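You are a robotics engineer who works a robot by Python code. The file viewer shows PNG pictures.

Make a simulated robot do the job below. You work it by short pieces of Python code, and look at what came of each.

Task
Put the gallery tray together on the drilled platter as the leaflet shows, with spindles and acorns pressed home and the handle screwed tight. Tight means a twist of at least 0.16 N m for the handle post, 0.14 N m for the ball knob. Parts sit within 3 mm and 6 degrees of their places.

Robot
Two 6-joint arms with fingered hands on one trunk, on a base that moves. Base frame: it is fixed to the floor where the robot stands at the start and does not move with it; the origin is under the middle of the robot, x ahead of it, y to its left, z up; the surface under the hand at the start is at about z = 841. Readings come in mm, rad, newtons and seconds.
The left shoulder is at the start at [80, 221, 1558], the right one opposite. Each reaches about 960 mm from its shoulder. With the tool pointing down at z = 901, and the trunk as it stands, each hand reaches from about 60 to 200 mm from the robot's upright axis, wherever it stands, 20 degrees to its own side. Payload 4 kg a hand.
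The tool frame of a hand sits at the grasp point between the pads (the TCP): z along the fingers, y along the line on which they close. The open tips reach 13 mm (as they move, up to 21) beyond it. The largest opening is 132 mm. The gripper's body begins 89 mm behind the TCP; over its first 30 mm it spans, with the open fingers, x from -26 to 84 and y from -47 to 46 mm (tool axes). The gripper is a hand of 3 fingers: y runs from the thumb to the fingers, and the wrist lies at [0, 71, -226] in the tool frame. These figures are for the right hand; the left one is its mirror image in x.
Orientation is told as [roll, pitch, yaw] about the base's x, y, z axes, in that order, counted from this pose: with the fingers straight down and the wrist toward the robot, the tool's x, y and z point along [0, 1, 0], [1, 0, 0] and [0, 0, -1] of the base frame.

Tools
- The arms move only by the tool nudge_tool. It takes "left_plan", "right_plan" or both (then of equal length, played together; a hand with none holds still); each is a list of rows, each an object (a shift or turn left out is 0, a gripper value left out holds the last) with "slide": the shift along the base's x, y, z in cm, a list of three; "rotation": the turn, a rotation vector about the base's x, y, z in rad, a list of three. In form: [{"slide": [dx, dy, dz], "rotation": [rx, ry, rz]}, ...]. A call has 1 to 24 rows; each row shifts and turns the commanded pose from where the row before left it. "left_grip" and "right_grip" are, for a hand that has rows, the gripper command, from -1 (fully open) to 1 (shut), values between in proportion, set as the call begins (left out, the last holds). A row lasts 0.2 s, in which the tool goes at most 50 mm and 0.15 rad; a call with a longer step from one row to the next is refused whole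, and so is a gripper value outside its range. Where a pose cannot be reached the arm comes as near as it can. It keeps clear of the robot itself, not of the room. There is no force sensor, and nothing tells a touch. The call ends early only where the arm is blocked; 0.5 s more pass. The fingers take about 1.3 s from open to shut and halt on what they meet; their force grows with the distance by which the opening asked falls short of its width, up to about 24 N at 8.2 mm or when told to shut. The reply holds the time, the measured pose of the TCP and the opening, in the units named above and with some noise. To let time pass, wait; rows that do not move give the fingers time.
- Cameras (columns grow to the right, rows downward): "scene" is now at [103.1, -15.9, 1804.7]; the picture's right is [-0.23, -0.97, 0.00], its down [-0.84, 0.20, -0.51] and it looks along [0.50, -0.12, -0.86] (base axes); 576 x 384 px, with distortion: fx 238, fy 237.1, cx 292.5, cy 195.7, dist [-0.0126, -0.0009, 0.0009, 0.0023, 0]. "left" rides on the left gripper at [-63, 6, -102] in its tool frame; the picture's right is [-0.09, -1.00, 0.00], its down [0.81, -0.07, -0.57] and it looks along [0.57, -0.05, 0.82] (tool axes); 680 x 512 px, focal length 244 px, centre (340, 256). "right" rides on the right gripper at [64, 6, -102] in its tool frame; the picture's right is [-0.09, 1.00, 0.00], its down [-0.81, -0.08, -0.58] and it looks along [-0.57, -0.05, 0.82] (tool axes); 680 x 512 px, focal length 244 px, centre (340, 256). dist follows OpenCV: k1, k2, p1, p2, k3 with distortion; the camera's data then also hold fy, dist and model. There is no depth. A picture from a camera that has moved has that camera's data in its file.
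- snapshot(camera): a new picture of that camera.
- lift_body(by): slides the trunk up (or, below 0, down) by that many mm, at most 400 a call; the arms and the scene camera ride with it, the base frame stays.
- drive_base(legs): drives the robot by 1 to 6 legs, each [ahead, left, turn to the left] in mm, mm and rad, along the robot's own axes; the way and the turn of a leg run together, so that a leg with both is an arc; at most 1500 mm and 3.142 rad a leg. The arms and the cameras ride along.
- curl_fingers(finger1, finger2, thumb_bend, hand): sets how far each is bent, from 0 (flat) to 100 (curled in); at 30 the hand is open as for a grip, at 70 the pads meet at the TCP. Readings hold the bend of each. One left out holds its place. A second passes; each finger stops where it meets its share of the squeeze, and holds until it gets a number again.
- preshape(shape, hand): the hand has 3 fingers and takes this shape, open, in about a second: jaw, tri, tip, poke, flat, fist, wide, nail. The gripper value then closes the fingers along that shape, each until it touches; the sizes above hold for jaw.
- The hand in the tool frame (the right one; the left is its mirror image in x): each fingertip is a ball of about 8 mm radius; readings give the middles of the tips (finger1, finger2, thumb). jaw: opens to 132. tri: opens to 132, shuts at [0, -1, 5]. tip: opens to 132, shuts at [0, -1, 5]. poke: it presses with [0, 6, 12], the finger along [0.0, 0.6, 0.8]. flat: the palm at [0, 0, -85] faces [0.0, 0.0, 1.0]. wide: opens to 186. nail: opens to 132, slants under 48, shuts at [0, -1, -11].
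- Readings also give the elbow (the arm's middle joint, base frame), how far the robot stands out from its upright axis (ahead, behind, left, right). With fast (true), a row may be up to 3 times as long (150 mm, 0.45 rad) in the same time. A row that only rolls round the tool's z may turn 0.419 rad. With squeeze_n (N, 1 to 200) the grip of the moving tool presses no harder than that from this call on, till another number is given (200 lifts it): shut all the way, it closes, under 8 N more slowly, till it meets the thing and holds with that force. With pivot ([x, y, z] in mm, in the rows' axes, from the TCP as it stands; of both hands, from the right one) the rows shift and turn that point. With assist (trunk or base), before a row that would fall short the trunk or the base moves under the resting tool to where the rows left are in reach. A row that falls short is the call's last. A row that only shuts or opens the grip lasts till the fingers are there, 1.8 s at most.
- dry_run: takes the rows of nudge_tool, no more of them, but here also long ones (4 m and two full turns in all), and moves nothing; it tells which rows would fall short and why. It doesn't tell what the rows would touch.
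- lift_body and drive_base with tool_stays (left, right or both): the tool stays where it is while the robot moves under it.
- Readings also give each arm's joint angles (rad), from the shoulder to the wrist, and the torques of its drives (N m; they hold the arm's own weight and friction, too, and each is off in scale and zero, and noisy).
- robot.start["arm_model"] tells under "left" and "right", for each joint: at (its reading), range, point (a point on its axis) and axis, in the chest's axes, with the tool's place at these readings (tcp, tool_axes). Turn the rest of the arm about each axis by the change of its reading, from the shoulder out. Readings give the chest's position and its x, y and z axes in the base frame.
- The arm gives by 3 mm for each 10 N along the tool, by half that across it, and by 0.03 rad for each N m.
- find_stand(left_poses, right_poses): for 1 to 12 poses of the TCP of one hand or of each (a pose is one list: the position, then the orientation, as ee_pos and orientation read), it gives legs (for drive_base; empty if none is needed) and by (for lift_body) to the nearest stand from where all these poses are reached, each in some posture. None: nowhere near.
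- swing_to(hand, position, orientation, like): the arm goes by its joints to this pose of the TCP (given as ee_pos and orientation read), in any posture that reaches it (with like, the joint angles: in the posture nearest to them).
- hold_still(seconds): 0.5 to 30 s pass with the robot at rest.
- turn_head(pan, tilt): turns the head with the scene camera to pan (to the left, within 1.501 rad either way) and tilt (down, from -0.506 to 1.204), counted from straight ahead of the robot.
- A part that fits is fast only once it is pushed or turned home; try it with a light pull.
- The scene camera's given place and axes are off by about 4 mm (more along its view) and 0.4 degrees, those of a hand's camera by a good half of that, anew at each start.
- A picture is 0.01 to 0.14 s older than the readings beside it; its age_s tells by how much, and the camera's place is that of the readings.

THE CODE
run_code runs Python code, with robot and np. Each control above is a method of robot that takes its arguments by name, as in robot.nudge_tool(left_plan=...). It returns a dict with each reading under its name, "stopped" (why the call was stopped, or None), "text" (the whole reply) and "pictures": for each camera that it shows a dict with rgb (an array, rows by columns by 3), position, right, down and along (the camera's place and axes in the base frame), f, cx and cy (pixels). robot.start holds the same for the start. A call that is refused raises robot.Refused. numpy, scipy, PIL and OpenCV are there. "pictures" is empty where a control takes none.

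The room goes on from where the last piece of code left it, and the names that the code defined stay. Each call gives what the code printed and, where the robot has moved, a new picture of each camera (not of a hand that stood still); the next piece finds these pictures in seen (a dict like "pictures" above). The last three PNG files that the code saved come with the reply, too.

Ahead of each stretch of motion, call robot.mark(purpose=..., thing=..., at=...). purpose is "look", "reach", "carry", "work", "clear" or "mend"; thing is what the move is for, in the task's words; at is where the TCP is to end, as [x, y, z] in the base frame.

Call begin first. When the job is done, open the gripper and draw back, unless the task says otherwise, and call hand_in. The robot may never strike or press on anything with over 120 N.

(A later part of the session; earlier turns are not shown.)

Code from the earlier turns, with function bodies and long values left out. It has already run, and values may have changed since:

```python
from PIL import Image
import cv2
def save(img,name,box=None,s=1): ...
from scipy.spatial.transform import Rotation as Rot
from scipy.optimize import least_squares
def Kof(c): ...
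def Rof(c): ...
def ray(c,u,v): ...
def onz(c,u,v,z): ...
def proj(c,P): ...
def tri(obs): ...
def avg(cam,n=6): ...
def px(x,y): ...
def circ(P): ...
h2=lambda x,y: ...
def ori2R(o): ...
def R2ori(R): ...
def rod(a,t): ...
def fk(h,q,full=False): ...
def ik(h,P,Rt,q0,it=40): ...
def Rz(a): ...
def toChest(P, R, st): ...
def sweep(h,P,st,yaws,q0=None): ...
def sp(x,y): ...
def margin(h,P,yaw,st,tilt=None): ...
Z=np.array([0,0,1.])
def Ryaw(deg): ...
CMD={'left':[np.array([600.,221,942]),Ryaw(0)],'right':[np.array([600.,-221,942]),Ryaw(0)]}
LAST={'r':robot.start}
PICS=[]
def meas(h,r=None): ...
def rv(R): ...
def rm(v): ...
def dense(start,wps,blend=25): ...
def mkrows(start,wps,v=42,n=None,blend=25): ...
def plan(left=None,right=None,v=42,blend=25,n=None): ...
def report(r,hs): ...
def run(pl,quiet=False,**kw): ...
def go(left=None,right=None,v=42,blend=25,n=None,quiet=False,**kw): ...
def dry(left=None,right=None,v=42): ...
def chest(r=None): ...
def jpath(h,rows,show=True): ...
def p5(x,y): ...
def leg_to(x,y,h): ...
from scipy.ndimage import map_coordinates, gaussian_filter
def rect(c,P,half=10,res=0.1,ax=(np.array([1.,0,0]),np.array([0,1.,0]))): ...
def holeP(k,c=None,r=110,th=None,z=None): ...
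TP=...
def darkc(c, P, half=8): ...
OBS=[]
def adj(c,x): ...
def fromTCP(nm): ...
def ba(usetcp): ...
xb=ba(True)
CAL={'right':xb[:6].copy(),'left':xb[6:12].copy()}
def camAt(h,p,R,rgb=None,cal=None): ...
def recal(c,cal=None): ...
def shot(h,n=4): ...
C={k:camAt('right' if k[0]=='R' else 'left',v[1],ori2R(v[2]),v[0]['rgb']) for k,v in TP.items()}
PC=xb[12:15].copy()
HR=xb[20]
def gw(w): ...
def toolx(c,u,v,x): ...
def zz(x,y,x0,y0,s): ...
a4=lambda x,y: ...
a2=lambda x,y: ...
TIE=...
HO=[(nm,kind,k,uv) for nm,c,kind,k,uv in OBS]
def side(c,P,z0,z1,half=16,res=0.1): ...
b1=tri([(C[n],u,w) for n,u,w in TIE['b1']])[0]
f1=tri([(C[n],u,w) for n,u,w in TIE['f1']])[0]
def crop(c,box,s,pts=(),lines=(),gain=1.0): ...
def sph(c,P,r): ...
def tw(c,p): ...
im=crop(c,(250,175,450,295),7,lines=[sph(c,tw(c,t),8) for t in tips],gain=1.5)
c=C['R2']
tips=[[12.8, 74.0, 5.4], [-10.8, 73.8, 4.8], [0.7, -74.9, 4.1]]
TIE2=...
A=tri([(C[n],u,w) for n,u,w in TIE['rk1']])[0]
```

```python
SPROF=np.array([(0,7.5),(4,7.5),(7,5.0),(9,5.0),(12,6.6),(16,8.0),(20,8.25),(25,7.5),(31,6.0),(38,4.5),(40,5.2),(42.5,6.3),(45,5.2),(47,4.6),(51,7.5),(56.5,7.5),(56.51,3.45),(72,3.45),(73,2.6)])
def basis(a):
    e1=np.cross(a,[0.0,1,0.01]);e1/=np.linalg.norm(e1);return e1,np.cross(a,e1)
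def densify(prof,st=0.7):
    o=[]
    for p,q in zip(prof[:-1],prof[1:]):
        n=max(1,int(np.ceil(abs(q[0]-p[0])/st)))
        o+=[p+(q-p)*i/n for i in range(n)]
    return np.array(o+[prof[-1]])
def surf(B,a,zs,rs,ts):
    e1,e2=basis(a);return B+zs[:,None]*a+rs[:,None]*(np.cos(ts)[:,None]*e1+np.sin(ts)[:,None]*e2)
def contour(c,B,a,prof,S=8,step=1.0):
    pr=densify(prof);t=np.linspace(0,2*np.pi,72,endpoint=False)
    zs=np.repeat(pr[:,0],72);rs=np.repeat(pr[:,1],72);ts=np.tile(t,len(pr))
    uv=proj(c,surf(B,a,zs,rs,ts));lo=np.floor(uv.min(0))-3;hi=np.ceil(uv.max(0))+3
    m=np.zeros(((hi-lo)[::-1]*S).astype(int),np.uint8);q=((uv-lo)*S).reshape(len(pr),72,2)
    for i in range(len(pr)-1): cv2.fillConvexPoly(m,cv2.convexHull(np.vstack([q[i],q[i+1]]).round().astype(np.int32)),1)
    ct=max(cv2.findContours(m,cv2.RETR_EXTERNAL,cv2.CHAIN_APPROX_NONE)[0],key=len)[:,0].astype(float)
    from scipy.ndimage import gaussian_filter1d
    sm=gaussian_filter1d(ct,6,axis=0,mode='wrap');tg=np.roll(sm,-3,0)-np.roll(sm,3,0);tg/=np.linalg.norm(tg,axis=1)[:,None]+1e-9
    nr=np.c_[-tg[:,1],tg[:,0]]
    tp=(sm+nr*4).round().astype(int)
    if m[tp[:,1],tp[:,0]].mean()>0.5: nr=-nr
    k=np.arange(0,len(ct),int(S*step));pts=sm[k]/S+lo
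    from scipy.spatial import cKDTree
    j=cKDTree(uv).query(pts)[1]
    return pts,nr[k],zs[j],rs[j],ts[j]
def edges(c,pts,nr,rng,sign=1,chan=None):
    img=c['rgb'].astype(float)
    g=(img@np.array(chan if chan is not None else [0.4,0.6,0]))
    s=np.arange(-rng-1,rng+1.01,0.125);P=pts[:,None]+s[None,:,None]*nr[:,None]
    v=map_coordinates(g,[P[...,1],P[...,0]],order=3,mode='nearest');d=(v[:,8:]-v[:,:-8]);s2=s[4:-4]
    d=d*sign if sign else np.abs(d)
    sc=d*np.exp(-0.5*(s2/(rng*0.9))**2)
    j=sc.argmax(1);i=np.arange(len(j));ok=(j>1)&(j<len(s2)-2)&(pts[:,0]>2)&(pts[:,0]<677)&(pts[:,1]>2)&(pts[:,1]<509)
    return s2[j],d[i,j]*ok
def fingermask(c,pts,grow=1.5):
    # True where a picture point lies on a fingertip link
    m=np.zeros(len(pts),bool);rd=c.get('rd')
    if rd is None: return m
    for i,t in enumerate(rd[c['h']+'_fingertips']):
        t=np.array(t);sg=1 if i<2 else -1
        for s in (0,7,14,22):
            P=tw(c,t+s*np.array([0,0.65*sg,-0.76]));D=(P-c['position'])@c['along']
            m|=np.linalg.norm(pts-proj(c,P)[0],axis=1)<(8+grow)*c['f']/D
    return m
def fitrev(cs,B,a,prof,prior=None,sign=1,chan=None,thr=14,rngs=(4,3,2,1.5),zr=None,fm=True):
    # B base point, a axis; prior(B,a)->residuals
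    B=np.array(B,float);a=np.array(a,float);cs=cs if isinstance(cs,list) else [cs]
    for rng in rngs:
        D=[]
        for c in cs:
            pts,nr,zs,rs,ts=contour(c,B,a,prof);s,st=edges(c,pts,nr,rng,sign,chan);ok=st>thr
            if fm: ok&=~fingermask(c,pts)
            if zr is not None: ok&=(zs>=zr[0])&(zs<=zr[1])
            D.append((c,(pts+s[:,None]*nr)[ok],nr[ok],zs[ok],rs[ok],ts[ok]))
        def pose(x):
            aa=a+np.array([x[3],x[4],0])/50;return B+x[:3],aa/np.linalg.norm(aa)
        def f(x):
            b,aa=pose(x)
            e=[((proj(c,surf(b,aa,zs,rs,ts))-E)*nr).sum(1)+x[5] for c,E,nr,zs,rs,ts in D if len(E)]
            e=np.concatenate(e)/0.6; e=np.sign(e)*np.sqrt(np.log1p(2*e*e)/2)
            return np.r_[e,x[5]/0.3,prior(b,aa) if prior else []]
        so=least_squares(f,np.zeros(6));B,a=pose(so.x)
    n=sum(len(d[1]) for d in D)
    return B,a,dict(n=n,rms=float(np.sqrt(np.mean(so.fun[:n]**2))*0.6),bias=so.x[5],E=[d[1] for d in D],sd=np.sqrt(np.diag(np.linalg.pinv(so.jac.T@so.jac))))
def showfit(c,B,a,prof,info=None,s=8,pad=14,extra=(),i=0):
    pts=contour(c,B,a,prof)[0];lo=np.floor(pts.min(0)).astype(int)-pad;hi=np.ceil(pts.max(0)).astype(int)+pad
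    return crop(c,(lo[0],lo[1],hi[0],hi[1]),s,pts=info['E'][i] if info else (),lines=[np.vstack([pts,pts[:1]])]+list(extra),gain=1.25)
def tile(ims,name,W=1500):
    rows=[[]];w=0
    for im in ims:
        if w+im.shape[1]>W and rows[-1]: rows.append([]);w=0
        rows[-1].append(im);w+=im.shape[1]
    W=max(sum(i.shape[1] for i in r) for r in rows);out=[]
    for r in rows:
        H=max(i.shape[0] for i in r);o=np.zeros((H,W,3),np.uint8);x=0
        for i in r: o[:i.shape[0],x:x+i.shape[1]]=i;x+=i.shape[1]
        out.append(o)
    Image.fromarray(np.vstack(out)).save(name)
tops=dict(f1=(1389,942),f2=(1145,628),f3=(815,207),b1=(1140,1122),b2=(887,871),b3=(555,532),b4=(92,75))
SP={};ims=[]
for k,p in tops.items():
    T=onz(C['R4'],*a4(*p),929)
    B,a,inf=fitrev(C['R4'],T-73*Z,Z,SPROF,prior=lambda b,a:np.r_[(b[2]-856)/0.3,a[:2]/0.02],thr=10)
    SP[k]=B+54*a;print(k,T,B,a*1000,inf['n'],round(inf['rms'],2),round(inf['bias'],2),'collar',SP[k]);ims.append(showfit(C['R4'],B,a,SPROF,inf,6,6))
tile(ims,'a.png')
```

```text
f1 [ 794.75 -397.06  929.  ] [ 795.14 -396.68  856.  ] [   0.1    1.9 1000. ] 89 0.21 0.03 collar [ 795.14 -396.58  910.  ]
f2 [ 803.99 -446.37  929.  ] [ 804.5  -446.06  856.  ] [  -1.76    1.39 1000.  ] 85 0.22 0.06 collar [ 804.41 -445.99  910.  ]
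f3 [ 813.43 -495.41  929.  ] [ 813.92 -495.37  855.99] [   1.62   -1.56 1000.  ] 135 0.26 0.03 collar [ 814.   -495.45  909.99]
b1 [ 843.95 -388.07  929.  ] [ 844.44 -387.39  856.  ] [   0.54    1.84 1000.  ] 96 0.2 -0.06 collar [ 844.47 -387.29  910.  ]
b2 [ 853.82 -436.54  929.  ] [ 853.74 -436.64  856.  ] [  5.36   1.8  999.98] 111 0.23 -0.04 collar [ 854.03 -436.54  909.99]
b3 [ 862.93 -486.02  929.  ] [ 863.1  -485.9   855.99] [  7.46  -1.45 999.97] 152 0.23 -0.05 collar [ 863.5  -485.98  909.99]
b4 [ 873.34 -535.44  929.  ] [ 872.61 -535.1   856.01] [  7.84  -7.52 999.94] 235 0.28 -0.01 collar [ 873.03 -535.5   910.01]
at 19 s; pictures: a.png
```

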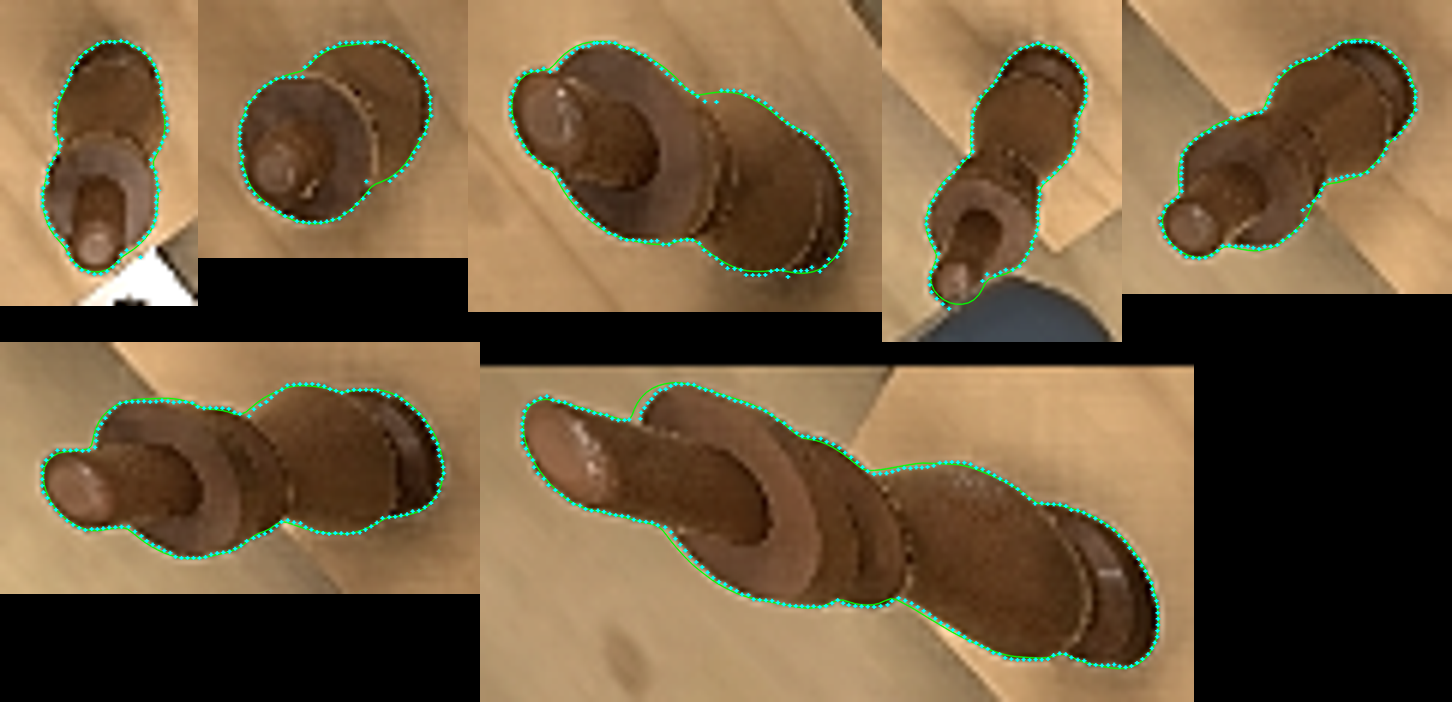

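```python
SPROF[15:17,0]=[55.9,55.91]
SPXY={k:v[:2].copy() for k,v in SP.items()};SPXY['f4']=SPXY['f3']+[9.45,-49.3]
def goto_meas(h,P,R,via=(),v=42,**kw):
    # aim so that the measured pose comes to P,R, using the present offset between aim and reading
    p,Rm=meas(h);dp=CMD[h][0]-p;dR=CMD[h][1]@Rm.T
    return go(**{h:[(np.array(a)+dp,dR@b) for a,b in list(via)+[(P,R)]]},v=v,quiet=True,**kw)
def st(h,P=None,R=None):
    r=LAST['r'];p,Rm=meas(h)
    s=f"t={r['time']:.1f} {h} {p} aim-off {p-CMD[h][0]} w={r[h+'_grip_width']}"
    if P is not None: s+=f" miss {p-P}"
    if R is not None: s+=f" rot {(rv(Rm@R.T)*1000).round(1)}"
    print(s,'tips',r[h+'_fingertips'])
Rg=Ryaw(160);Pg=np.r_[SPXY['f1'],913.5]-3*Rg[:,1]
robot.mark(purpose='reach',thing='spindle',at=Pg.tolist())
goto_meas('right',Pg,Rg,via=[(Pg+[0,0,45],Rg)],v=30);st('right',Pg,Rg)
c=shot('right')
B,a,inf=fitrev(c,np.r_[SPXY['f1'],856],Z,SPROF,prior=lambda b,a:np.r_[a[:2]/0.02],thr=10)
print(B,a*1000,inf['n'],inf['rms'],inf['sd'],'collar in tool',c['tR'].T@(B+53*a-c['tp']))
tile([showfit(c,B,a,SPROF,inf,7,40)],'a.png')
```

```text
t=20.3 right [ 799.7 -396.3  913.7] aim-off [ 1.24  1.5  -0.4 ] w=42.4 miss [1.74 1.3  0.2 ] rot [ 7.3 -0.5  4.5] tips [[11.8, 30.1, 4.9], [-12.0, 28.9, 5.2], [-0.4, -30.0, 3.8]]
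[ 795.7  -396.03  858.59] [  -1.01    1.93 1000.  ] 180 0.2594151750056693 [0.26 0.58 1.5  0.15 0.3  0.18] collar in tool [1.04 3.94 2.12]
at 20 s; pictures: scene, right, a.png
```

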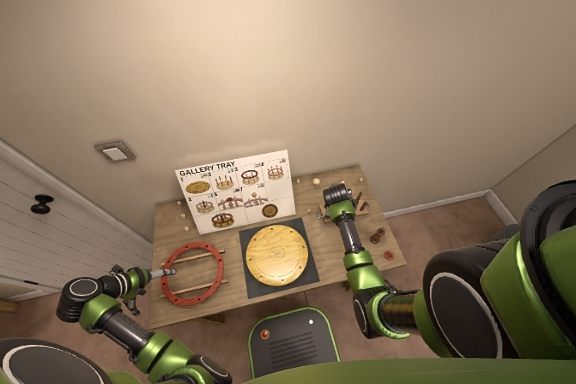

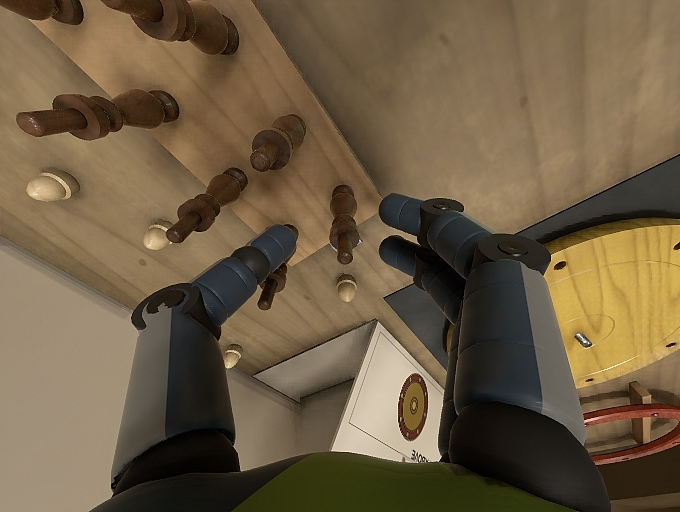

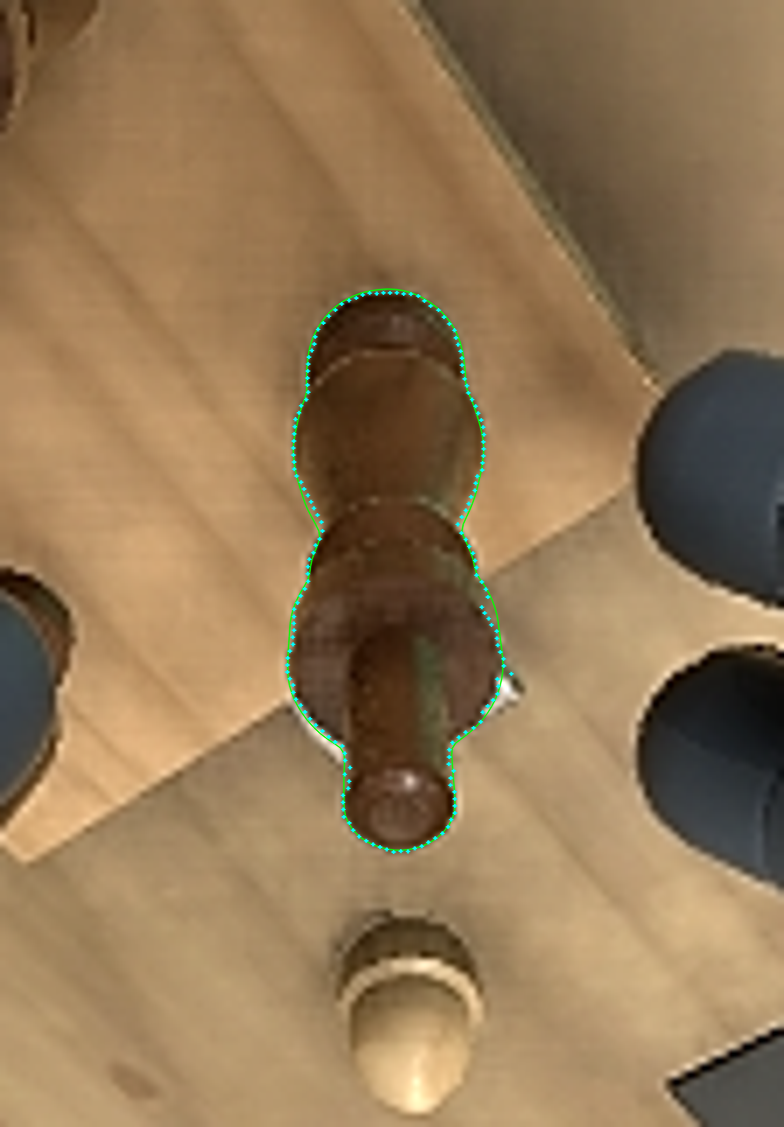

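```python
B,a,inf=fitrev(c,np.r_[SPXY['f1'],856],Z,SPROF,prior=lambda b,a:np.r_[(b[2]-856)/0.1,a[:2]/0.02],thr=10)
print(B,a*1000,inf['rms'],'collar in tool',c['tR'].T@(B+53*a-c['tp']))
Pg=B+53*a+4.5*Z-3*Rg[:,1]
goto_meas('right',Pg,Rg);st('right',Pg,Rg)
print(LAST['r']['right_joint angles'],LAST['r']['chest position'])
```

```text
[ 796.14 -395.04  856.01] [  2.94  11.4  999.93] 0.27016460279040644 collar in tool [-0.58  3.82  4.71]
t=20.7 right [ 798.7 -395.4  912.9] aim-off [ 0.82  1.56 -1.  ] w=42.4 miss [-0.42  0.06 -0.6 ] rot [-2.8  1.  -1.5] tips [[11.8, 30.1, 4.9], [-12.0, 28.9, 5.2], [-0.4, -30.0, 3.8]]
[0.051, -0.026, 0.0, 1.583, -0.384, -0.953, -2.527] [246.9, -220.5, 1558.9]
at 21 s; pictures: scene
```

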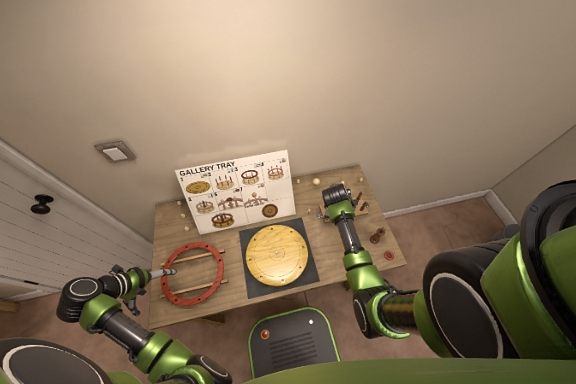

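```python
c5=c;c6=shot('right')
for cc in (c5,c6):
    Rr=cc['tR'];print('raw cam in tool',Rr.T@(cc['raw']['position']-cc['tp']),(Rr.T@cc['raw']['along']*1000))
    for pr in (lambda b,a:np.r_[a[:2]/0.002],lambda b,a:np.r_[(b[2]-856)/0.1,a[:2]/0.002]):
        B,a,inf=fitrev(cc,np.r_[SPXY['f1'],856],Z,SPROF,prior=pr,thr=10)
        print(B,a*1000,round(inf['rms'],3),round(inf['bias'],2),'collar in tool',cc['tR'].T@(B+53*a-cc['tp']))
    for k in ('b2','b3','f2'):
        B,a,inf=fitrev(cc,np.r_[SPXY[k],856],Z,SPROF,prior=lambda b,a:np.r_[a[:2]/0.002],thr=10);print(k,B-np.r_[SPXY[k],856],round(inf['rms'],3),round(inf['bias'],2))
print(C['R4']['tR'].T@(C['R4']['raw']['position']-C['R4']['tp']))
```

```text
raw cam in tool [  64.      6.73 -102.04] [-570.64  -52.2   819.61]
[ 795.64 -396.06  858.79] [  -0.73    0.36 1000.  ] 0.254 -0.16 collar in tool [1.15 3.94 1.91]
[ 796.21 -394.76  856.03] [   0.21    2.35 1000.  ] 0.285 0.21 collar in tool [-0.36  3.83  4.68]
b2 [-0.84  0.93  3.16] 0.242 -0.31
b3 [-1.15  1.98  3.13] 0.31 -0.31
f2 [1.11 1.5  0.32] 0.288 0.2
raw cam in tool [  64.54    5.9  -102.81] [-570.73  -54.75  819.39]
[ 794.71 -395.78  859.37] [  -0.99    0.53 1000.  ] 0.273 -0.23 collar in tool [1.71 3.68 0.54]
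[ 795.39 -394.29  856.03] [   0.03    2.56 1000.  ] 0.307 0.15 collar in tool [-0.05  3.53  3.87]
b2 [-1.67  1.57  3.33] 0.248 -0.34
b3 [-1.83  2.66  3.29] 0.317 -0.34
f2 [0.34 2.   0.77] 0.298 0.07
[  61.82    6.12 -101.89]
at 21 s; pictures: none, as the robot has not moved
```

```python
C['R5']=c5;C['R6']=c6
for k,v in TP.items(): C[k]['raw']={a:v[0][a] for a in ('position','right','down','along')}
def rawcam(c,cal=None):
    d=dict(c);d.update(c['raw']);R=Rot.from_matrix(Rof(d)).as_matrix();d['right'],d['down'],d['along']=R
    return adj(d,CAL[c['h']] if cal is None else cal)
def relcheck(ca,cb,z=841,mask=None):
    ga=cv2.cvtColor(ca['rgb'],cv2.COLOR_RGB2GRAY);gb=cv2.cvtColor(cb['rgb'],cv2.COLOR_RGB2GRAY)
    p=cv2.goodFeaturesToTrack(ga,200,0.01,6,mask=mask);q,s,e=cv2.calcOpticalFlowPyrLK(ga,gb,p,None,winSize=(15,15))
    p=p[:,0];q=q[:,0]
    for nm,A,B in (('tcp',ca,cb),('raw',rawcam(ca),rawcam(cb))):
        d=np.array([onz(B,*v,z)-onz(A,*u,z) for u,v in zip(p,q)]);print(nm,np.median(d,0),len(d))
m=np.zeros((512,680),np.uint8);m[20:270,290:460]=255;relcheck(C['R2'],C['R3'],860,m)
m=np.zeros((512,680),np.uint8);m[5:180,150:420]=255;relcheck(c5,c6,880,m)
m=np.zeros((512,680),np.uint8);m[5:220,320:620]=255;relcheck(C['L2'],C['L3'],860,m)
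```

```text
tcp [-0.85 -0.22  0.  ] 126
raw [ 0.38 -0.36  0.  ] 126
tcp [-0.68  0.64  0.  ] 165
raw [ 0.53 -0.45  0.  ] 165
tcp [-0.08 -0.45  0.  ] 200
raw [ 1.21 -0.12  0.  ] 200
at 21 s; pictures: none, as the robot has not moved
```

```python
def rawtool(c):
    R=Rot.from_matrix(np.array([c['raw']['right'],c['raw']['down'],c['raw']['along']])).as_matrix().T
    return np.array(c['raw']['position'],float),R
for k,c in C.items():
    c['tp0']=c.get('tp0',c['tp']);c['tR0']=c.get('tR0',c['tR'])
MT={}
for h in ('left','right'):
    L=[c for c in C.values() if c['h']==h]
    MT[h]=(np.mean([c['tR0'].T@(rawtool(c)[0]-c['tp0']) for c in L],0),Rot.from_matrix([c['tR0'].T@rawtool(c)[1] for c in L]).mean().as_matrix());print(h,MT[h][0])
def fuse(c,cal=None,dx=None):
    h=c['h'];t,M=MT[h];pc,Rc=rawtool(c)
    Rt=Rc@M.T;R=rm(0.5*rv(Rt@c['tR0'].T))@c['tR0']
    pcam=0.5*(pc+c['tp0']+c['tR0']@t)
    if dx is not None: pcam=pcam+dx[:3];R=rm(dx[3:]/1000)@R
    d=dict(c);d['position']=pcam;d['right'],d['down'],d['along']=(R@M).T;d['tp']=pcam-R@t;d['tR']=R
    return adj(d,CAL[h] if cal is None else cal)
def shot(h,n=3):
    a=avg(h,n);p,R=meas(h)
    c={'f':244.3,'cx':340.,'cy':256.,'rgb':a['rgb'],'h':h,'tp0':p,'tR0':R,'raw':{k:a[k] for k in ('position','right','down','along')},'rd':{k:v for k,v in LAST['r'].items() if k not in('pictures','text')},'cmd':(CMD[h][0].copy(),CMD[h][1].copy())}
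    c=fuse(c);PICS.append(c);return c
# silhouette observations
SO=[]
for nm,ks in (('R2',('f1','b1')),('R3',('f1','b1')),('R4',('f1','f2','f3','b1','b2','b3','b4')),('R5',('f1','f2','b2','b3')),('R6',('f1','f2','b2','b3'))):
    for k in ks:
        c=C[nm];B,a,inf=fitrev(c,np.r_[SPXY[k],857],Z,SPROF,prior=lambda b,a:np.r_[a[:2]/0.01,(b[2]-857)/2],thr=10)
        pts,nr,zs,rs,ts=contour(c,B,a,SPROF,step=2);s,stg=edges(c,pts,nr,1.5);ok=(stg>12)&~fingermask(c,pts)&(np.abs(s)<0.9)
        SO.append((nm,k,(pts+s[:,None]*nr)[ok],nr[ok],zs[ok],rs[ok],ts[ok]))
for k in (3,5,6):
    pass
names=list(C.keys());keys=['f1','f2','f3','b1','b2','b3','b4']
def fba(x,split=False):
    cams={n:fuse(C[n],x[:6] if n[0]=='R' else x[6:12],x[39+6*i:45+6*i]) for i,n in enumerate(names)}
    e=[]
    for nm,kind,k,uv in HO:
        P=holeP(k,x[12:15],x[20],x[15]) if kind=='P' else holeP(k,x[16:19],x[20],x[19])
        e.append((proj(cams[nm],P)[0]-uv)/0.25)
    e1=np.concatenate(e);e=[]
    for nm,k,E,nr,zs,rs,ts in SO:
        i=keys.index(k);B=np.r_[x[25+2*i:27+2*i],x[21]]
        e.append((((proj(cams[nm],surf(B,Z,zs*x[22],rs*x[23],ts))-E)*nr).sum(1)+x[24])/0.6)
    e2=np.concatenate(e)
    pr=np.r_[x[:3]/2,x[3:6]/4,x[6:9]/2,x[9:12]/4,(x[39:].reshape(-1,6)/[0.4,0.4,0.4,1,1,1]).ravel(),x[24]/0.3]
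    return (e1,e2,pr) if split else np.r_[e1,e2,pr]
x0=np.r_[xb,856,1,1,0,np.concatenate([SPXY[k] for k in keys]),np.zeros(6*len(names))]
s=least_squares(fba,x0,x_scale='jac');x=s.x;e1,e2,pr=fba(x,True)
print('rms',e1.std()*.25,e2.std()*.6,'R',x[:6],'L',x[6:12],'\nplatter',x[12:15],np.degrees(x[15]),'ring',x[16:19],np.degrees(x[19]),'r',x[20],'base z',x[21],'scales',x[22:24]*100,x[24])
print(np.sqrt(np.diag(np.linalg.inv(s.jac.T@s.jac)))[:25]);print(x[25:39].reshape(-1,2));print(dict(zip(names,x[39:].reshape(-1,6).round(1).tolist())))
```

```text
left [ -64.88    5.27 -101.31]
right [  63.04    6.16 -102.1 ]
rms 0.11115448527769844 0.299225927376455 R [ 1.56  0.15  1.16 -2.17  0.66  2.73] L [-1.16 -0.46 -1.4  -3.53 -1.1   1.01] 
platter [ 642.11 -165.48  861.16] 10.787999226769212 ring [582.08 158.83 868.53] 21.857350831843583 r 108.19731668515588 base z 855.4694836003384 scales [100.98  99.5 ] -0.04947772586099881
[0.36 0.87 1.22 0.59 1.01 1.08 0.38 0.92 1.2  1.09 1.13 1.09 0.26 0.27 1.45 0.   0.26 0.27 1.54 0.   0.2  1.5  0.   0.   0.05]
[[ 795.06 -395.84]
 [ 804.4  -444.8 ]
 [ 813.75 -493.74]
 [ 844.13 -386.52]
 [ 853.3  -435.48]
 [ 862.62 -484.33]
 [ 871.94 -533.19]]
{'R0': [0.1, 0.0, 0.5, -0.3, 0.1, -0.2], 'R1': [-0.0, -0.0, -0.0, -0.0, -0.0, -0.0], 'R2': [-0.0, -0.2, 0.2, 0.1, -0.0, -0.6], 'R3': [0.3, 0.2, -0.1, -0.1, -0.4, 0.4], 'L0': [0.1, -0.1, 0.1, 0.3, 0.1, -0.1], 'L1': [-0.3, -0.3, 0.5, -0.7, 0.9, -0.0], 'L2': [0.1, 0.2, -0.1, 0.6, -0.3, 0.0], 'L3': [-0.1, 0.1, -0.5, 0.6, 0.2, -0.0], 'R4': [0.0, 0.2, 0.0, -0.2, -0.0, 0.5], 'R5': [-0.3, -0.0, -0.1, -0.5, -0.0, 0.5], 'R6': [0.1, -0.2, -0.6, 0.5, 0.6, -0.6]}
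at 21 s; pictures: none, as the robot has not moved
```

```python
CAL['right']=x[:6].copy();CAL['left']=x[6:12].copy();PC=x[12:15].copy();TH=x[15];HR=x[20];RC=x[16:19].copy();RTH=x[19];ZB=x[21]
for i,n in enumerate(names): C[n]=fuse(C[n],None,x[39+6*i:45+6*i])
SPROF[:,0]*=1.01;SPROF[:,1]*=0.995
SPXY={k:x[25+2*i:27+2*i].copy() for i,k in enumerate(keys)};SPXY['f4']=SPXY['f3']+[9.3,-48.95]
c=C['R6'];print('collar in tool',c['tR'].T@(np.r_[SPXY['f1'],ZB+54]-c['tp']))
def rows(h,L,**kw): return run({h+'_plan':[{'slide':[float(a)/10 for a in l[:3]],'rotation':[float(a) for a in l[3:6]] if len(l)>3 else [0,0,0]} for l in L]},True,**kw)
robot.mark(purpose='reach',thing='spindle',at=meas('right')[0].tolist())
rows('right',[(0,0,0)],right_grip=1);st('right')
c=shot('right')
B,a,inf=fitrev(c,np.r_[SPXY['f1'],ZB],Z,SPROF,prior=lambda b,a:np.r_[(b[2]-ZB)/0.3,a[:2]/0.05],thr=10)
print(B,a*1000,inf['n'],inf['rms'],'collar in tool',c['tR'].T@(B+54*a-c['tp']))
tile([showfit(c,B,a,SPROF,inf,7,40)],'a.png')
```

```text
collar in tool [0.65 3.54 3.16]
t=23.4 right [ 798.4 -395.4  912.8] aim-off [ 0.52  1.56 -1.1 ] w=8.3 tips [[11.9, 10.4, 4.9], [-12.1, 7.6, 4.2], [-0.1, -9.3, 2.1]]
[ 795.71 -395.1   855.48] [-43.36  -7.58 999.03] 60 0.20153215977811575 collar in tool [0.97 4.91 3.66]
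at 23 s; pictures: scene, right, a.png
```

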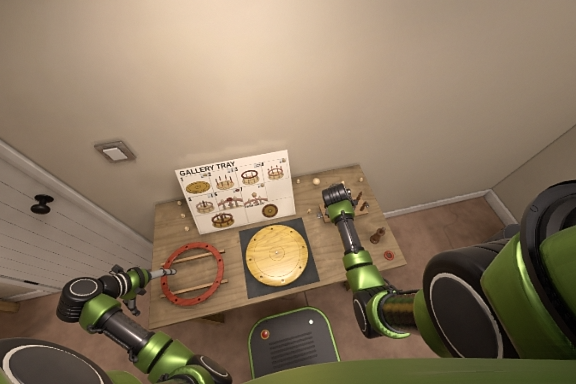

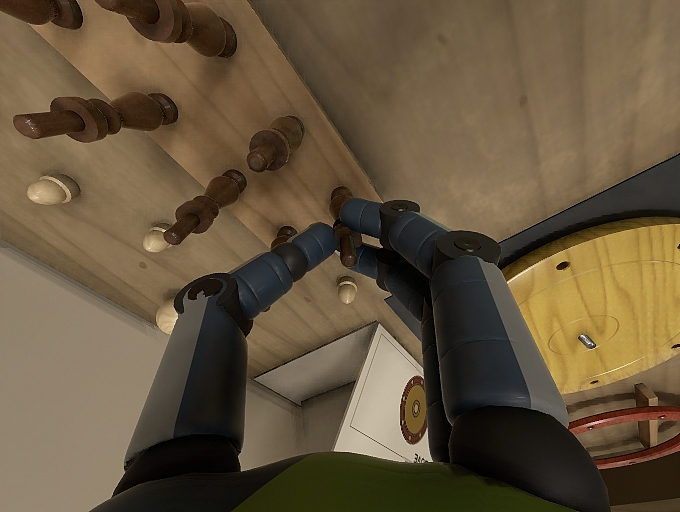

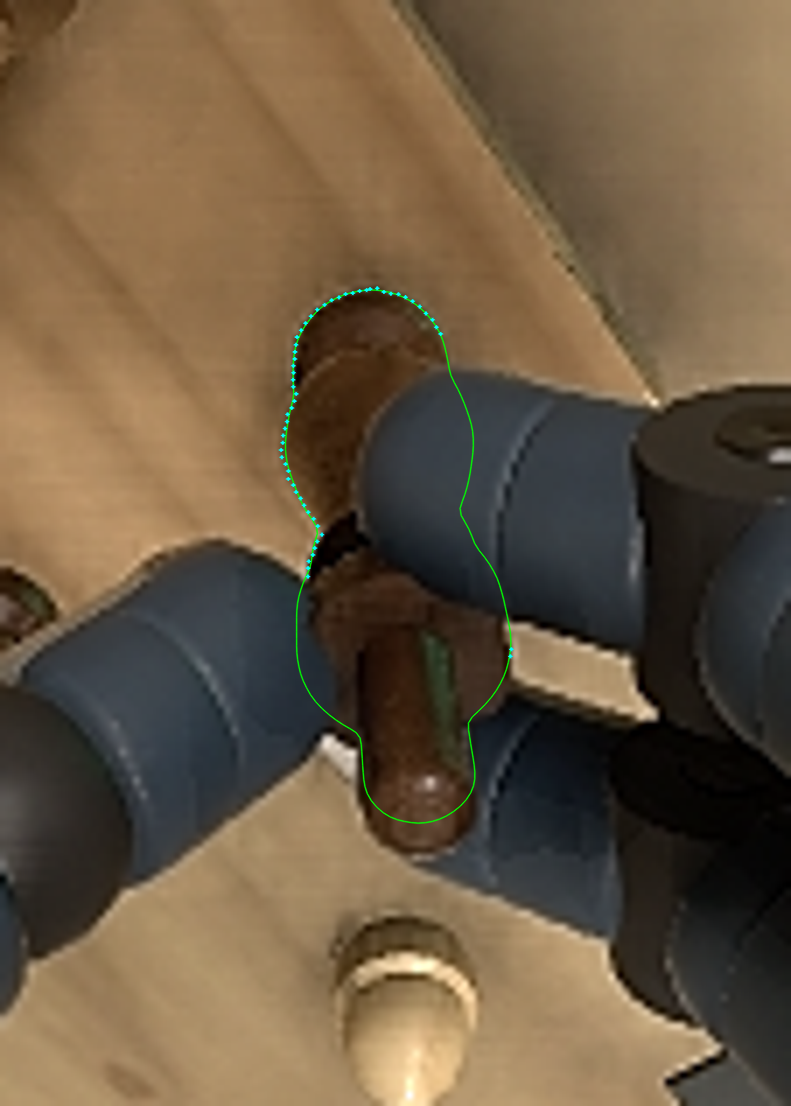

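```python
def fitrev(cs,B,a,prof,prior=None,sign=1,chan=(-0.55,1,0),thr=5,rngs=(5,4,3,2,1.5),zr=None,fm=True,zfree=57.5,bsd=0.1):
    B=np.array(B,float);a=np.array(a,float);cs=cs if isinstance(cs,list) else [cs]
    for rng in rngs:
        D=[]
        for c in cs:
            pts,nr,zs,rs,ts=contour(c,B,a,prof);s,st_=edges(c,pts,nr,rng,sign,chan);ok=st_>thr
            if fm: ok&=~(fingermask(c,pts,0.7)&(zs<zfree))
            if zr is not None: ok&=(zs>=zr[0])&(zs<=zr[1])
            D.append((c,(pts+s[:,None]*nr)[ok],nr[ok],zs[ok],rs[ok],ts[ok]))
        def pose(x):
            aa=a+np.array([x[3],x[4],0])/50;return B+x[:3],aa/np.linalg.norm(aa)
        def f(x):
            b,aa=pose(x)
            e=[((proj(c,surf(b,aa,zs,rs,ts))-E)*nr).sum(1)+x[5] for c,E,nr,zs,rs,ts in D if len(E)]
            sc=0.6 if rng<=2 else 1.5
            e=np.concatenate(e)/sc; e=np.sign(e)*np.sqrt(np.log1p(2*e*e)/2)
            return np.r_[e,x[5]/bsd,prior(b,aa) if prior else []]
        so=least_squares(f,np.zeros(6));B,a=pose(so.x)
    n=sum(len(d[1]) for d in D)
    return B,a,dict(n=n,rms=float(np.sqrt(np.mean(so.fun[:n]**2))*0.6),bias=so.x[5],E=[d[1] for d in D],sd=np.sqrt(np.diag(np.linalg.pinv(so.jac.T@so.jac))))
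def tt(c,P): return c['tR'].T@(np.array(P)-c['tp'])
def held_sp(c,g0=(0,4.9,3.7),a0=(0,0,-1),show=True,zsd=1.0):
    G=tw(c,g0);a=c['tR']@np.array(a0,float);a/=np.linalg.norm(a)
    B,a,inf=fitrev(c,G-54*a,a,SPROF,prior=lambda b,a:np.r_[(tt(c,b+54*a)-g0)/[0.6,2,zsd]])
    print('collar in tool',tt(c,B+54*a),'axis(tool,mrad)',(c['tR'].T@a*1000)[:2],'axis(world)',a[:2]*1000,'base',B,'n',inf['n'],'rms',round(inf['rms'],2))
    return B,a,inf
B,a,inf=held_sp(c);i1=showfit(c,B,a,SPROF,inf,7,25)
robot.mark(purpose='carry',thing='spindle',at=holeP(2,PC,HR,z=920).tolist())
rows('right',[(0,0,5),(0,0,10),(0,0,15),(0,0,10)]);st('right')
c=shot('right');B,a,inf=held_sp(c)
tile([i1,showfit(c,B,a,SPROF,inf,7,25)],'a.png')
```

```text
collar in tool [-0.15  4.74  2.58] axis(tool,mrad) [-2.37 35.68] axis(world) [-29.83  19.07] base [ 795.53 -395.54  856.54] n 109 rms 0.3
t=24.8 right [ 798.4 -396.6  951.5] aim-off [ 0.52  0.36 -2.4 ] w=8.2 tips [[11.9, 10.4, 4.9], [-12.1, 7.6, 4.2], [-0.1, -9.3, 2.1]]
collar in tool [-0.26  4.51  2.45] axis(tool,mrad) [-3.08 71.25] axis(world) [-65.61  30.43] base [ 798.35 -396.39  896.2 ] n 107 rms 0.33
at 25 s; pictures: scene, right, a.png
```

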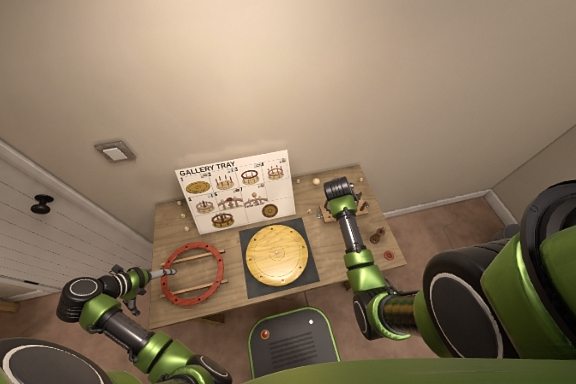

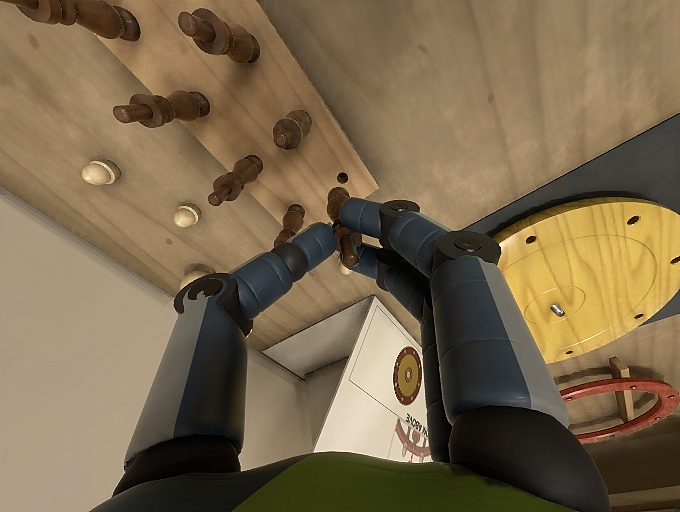

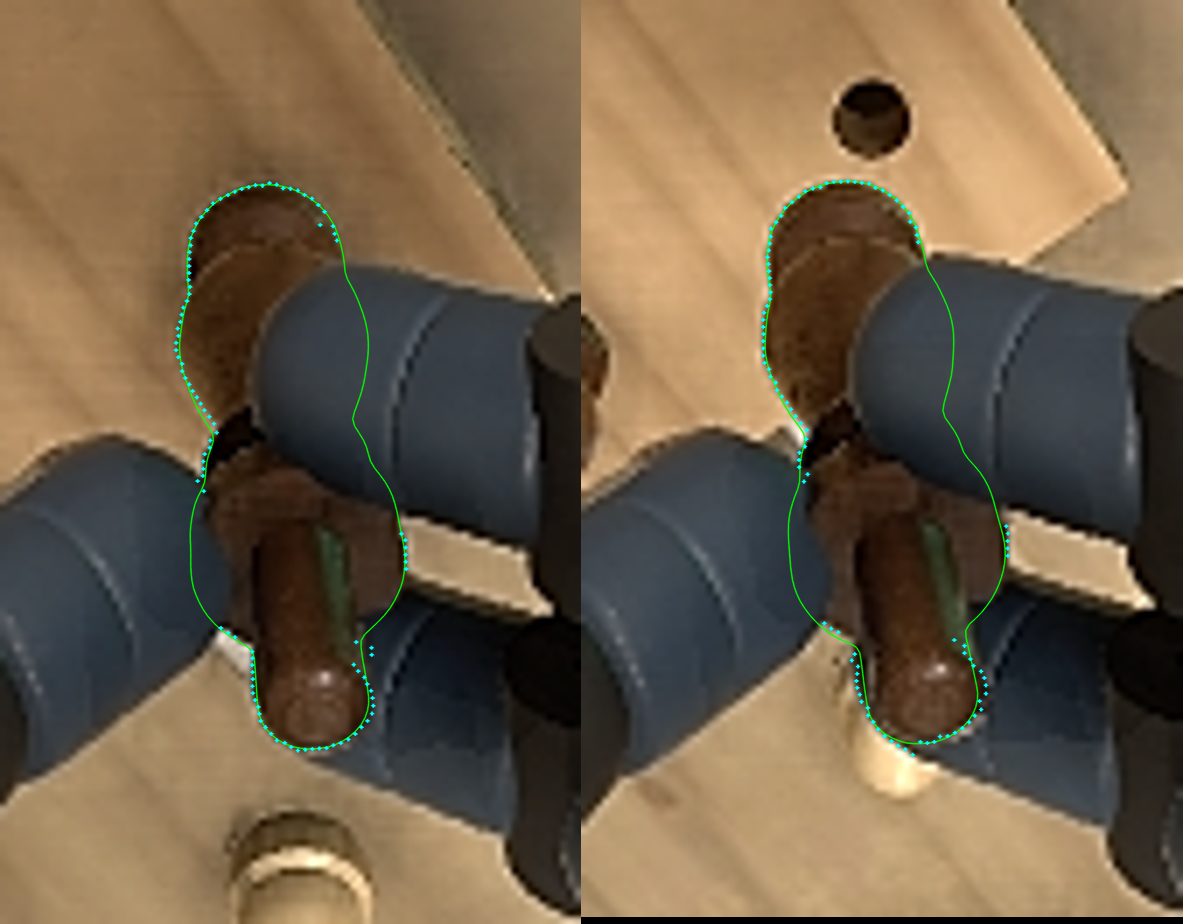

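```python
def align(a,b=Z):
    v=np.cross(a,b);s=np.linalg.norm(v)
    return np.eye(3) if s<1e-9 else rm(v/s*np.arctan2(s,a@b))
def pose_for(bt,at,Btar,yaw):
    R=Ryaw(yaw);R=align(R@at)@R
    return np.array(Btar)-R@bt,R
def gof(h,c,P,R,via=(),v=42,dryrun=False,**kw):
    # move by the difference between the fused pose in picture c and the wanted pose
    dp=CMD[h][0]-c['tp'];dR=CMD[h][1]@c['tR'].T
    pl=plan(**{h:[(np.array(a)+dp,dR@b) for a,b in list(via)+[(P,R)]]},v=v)
    if dryrun:
        t=robot.dry_run(**{k:r[:24] for k,r in pl.items()})['text']
        if 'every row' not in t: raise RuntimeError(t)
    return run(pl,True,**kw)
bt,at=tt(c,B),c['tR'].T@a
H=holeP(2,PC,HR,TH)
P,R=pose_for(bt,at,H+[0,0,22],160)
robot.mark(purpose='carry',thing='spindle',at=P.tolist())
gof('right',c,P,R,via=[(P+[12,-25,22],R)],dryrun=True);st('right',P,R)
c=shot('right');B,a,inf=held_sp(c,tt(c,tw(c,bt+54*at)),at)
cl=shot('left')
def ringpts(P,r): t=np.linspace(0,2*np.pi,50);return np.array(P)+r*np.c_[np.cos(t),np.sin(t),0*t]
uv,d=darkc(c,H);print('hole',H,'seen',onz(c,*uv,H[2]),d)
tile([showfit(c,B,a,SPROF,inf,7,35,[proj(c,ringpts(H,4.5))]),showfit(cl,B,a,SPROF,None,9,25,[proj(cl,ringpts(H,4.5))])],'a.png')
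```

```text
t=27.6 right [626.8 -61.1 939.6] aim-off [ 1.71  0.38 -1.07] w=8.2 miss [ 0.65 -0.06  0.32] rot [-10.1  -4.1  -2.1] tips [[11.9, 10.4, 4.9], [-12.1, 7.6, 4.2], [-0.1, -9.3, 2.1]]
collar in tool [-0.14  4.56  2.05] axis(tool,mrad) [15.92 70.  ] axis(world) [ -8.91 -10.14] base [622.79 -59.65 883.71] n 103 rms 0.42
hole [621.86 -59.19 861.16] seen [622.67 -57.68 861.16] 11.496397775767937
at 28 s; pictures: scene, right
```

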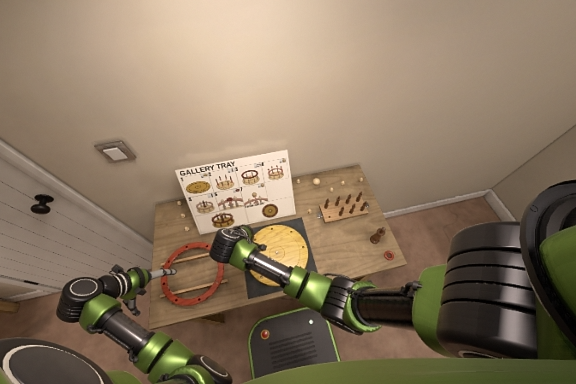

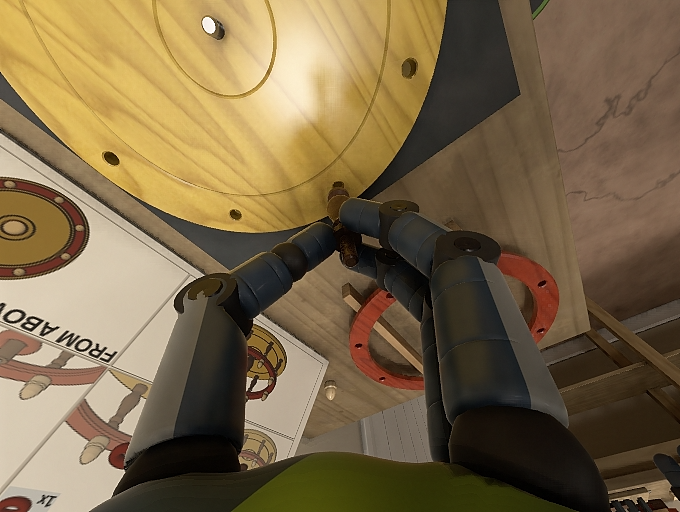

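View /workdir/runs/start0/a.png

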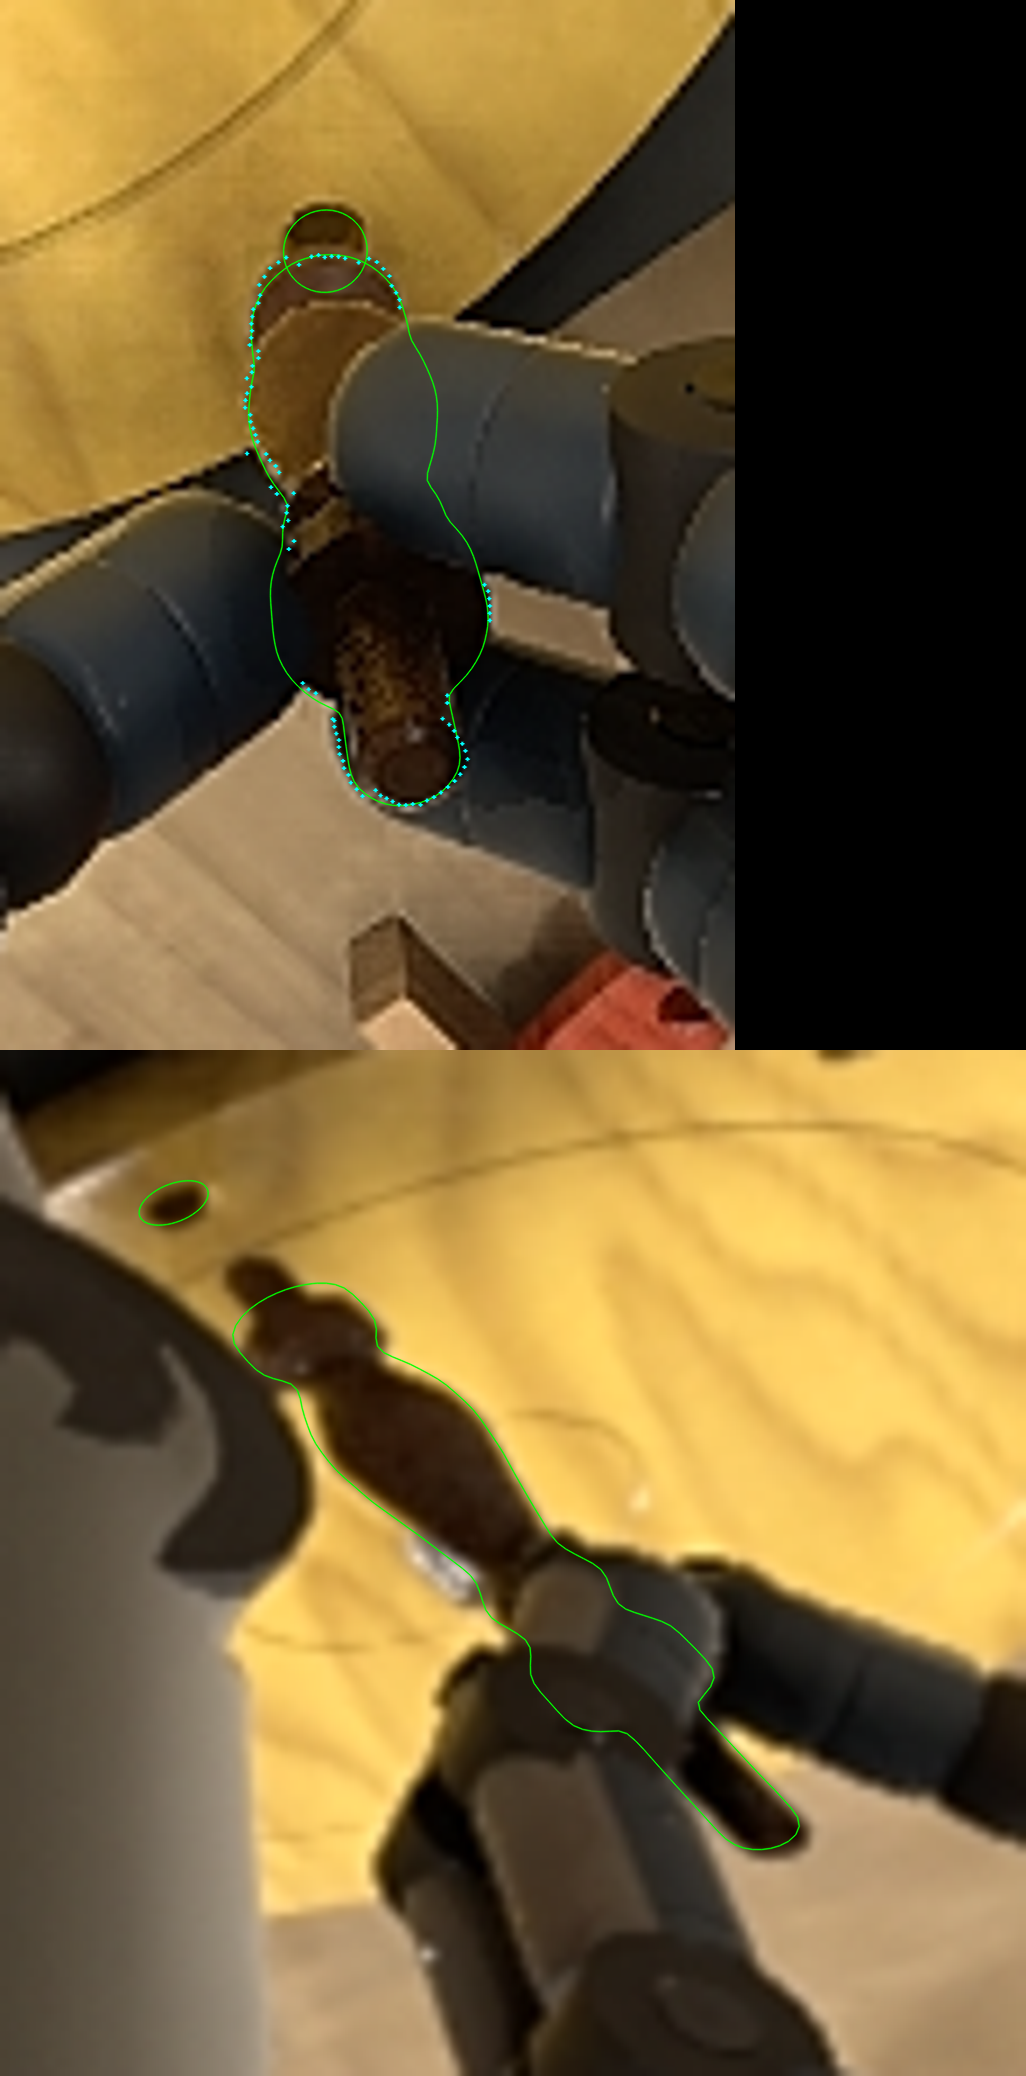

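```python
FN=[0]
_tile=tile
def tile(ims,name=None,W=1500):
    FN[0]+=1;_tile(ims,f'v{FN[0]}.png',W)
def visible(c,P,m=10):
    uv=proj(c,P)[0]
    if not(m<uv[0]<680-m and m<uv[1]<512-m) or (np.array(P)-c['position'])@c['along']<20: return False
    return True
def holeoffs(c,ks):
    out={}
    for k in ks:
        H=holeP(k,PC,HR,TH)
        if not visible(c,H): continue
        try: uv,d=darkc(c,H)
        except Exception: continue
        o=onz(c,*uv,H[2])-H
        if 8.3<d<9.9 and np.linalg.norm(o)<3.5: out[k]=o[:2]
    return out
print(holeoffs(c,range(8)))
print(holeoffs(cl,range(8)))
B0=tw(c,bt);print('base by earlier in-hand pose',B0,'axis',(c['tR']@at)[:2]*1000,'hole',H)
Bl,al,il=fitrev(cl,B0,c['tR']@at,SPROF,prior=lambda b,a:np.r_[(b-B0)/2,(a-c['tR']@at)[:2]/0.02],zr=(0,38),fm=False,bsd=1);print(Bl,al*1000)
tile([side(cl,Bl,855,965,16,0.1),rect(c,H,10,0.04)])
```

```text
{0: array([-0.53, -0.17]), 1: array([-0.23, -0.29]), 3: array([-0.16, -0.55])}
code16:14: RuntimeWarning: divide by zero encountered in divide
  w=np.clip((bg-im)/(bg-fg)*2-0.5,0,1)*(rr<(7.9 if it==0 else 6.3))
code16:14: RuntimeWarning: invalid value encountered in divide
  w=np.clip((bg-im)/(bg-fg)*2-0.5,0,1)*(rr<(7.9 if it==0 else 6.3))
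{0: array([ 0.58, -1.55]), 1: array([ 0.56, -1.11]), 2: array([ 0.24, -1.05]), 7: array([ 0.83, -1.97])}
base by earlier in-hand pose [622.56 -60.54 883.3 ] axis [-3.54  8.12] hole [621.86 -59.19 861.16]
[623.25 -61.3  884.38] [-10.32  14.21 999.85]
at 28 s; pictures: v1.png
```

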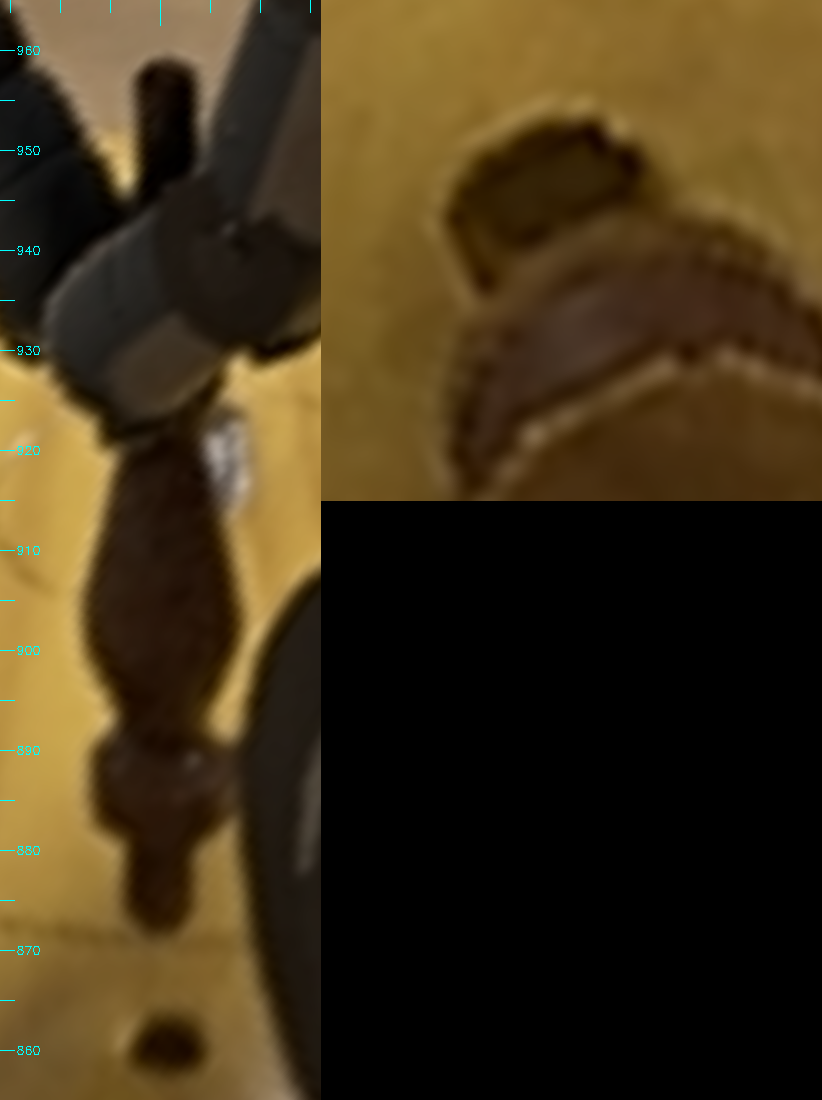

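```python
robot.mark(purpose='carry',thing='spindle',at=(meas('right')[0]+[-1,1,-22]).tolist())
rows('right',[(-0.95,1.05,-5),(0,0,-5),(0,0,-4),(0,0,-3),(0,0,-1.5)]);st('right');print(LAST['r']['right_joint torques'])
c=shot('right');B,a,inf=held_sp(c,bt+54*at,at);cl=shot('left')
print(holeoffs(c,(0,1,3)))
tile([showfit(c,B,a,SPROF,inf,6,25),side(cl,H+[0.3,-1,0],850,950,16,0.12)])
```

```text
t=29.1 right [626.1 -59.3 924.1] aim-off [1.96 1.13 1.93] w=7.1 tips [[11.9, 10.4, 4.9], [-12.1, 7.6, 4.2], [-0.1, -9.3, 2.1]]
[0.66, 12.12, -1.52, 4.5, -0.05, 0.02, 0.08]
collar in tool [-0.24  4.76  2.32] axis(tool,mrad) [-27.45  69.81] axis(world) [ 5.16 28.75] base [621.67 -58.63 867.18] n 112 rms 0.35
{0: array([-0.72,  0.34]), 1: array([-0.43,  0.17]), 3: array([-0.16, -0.02])}
at 29 s; pictures: scene, right, v2.png
```

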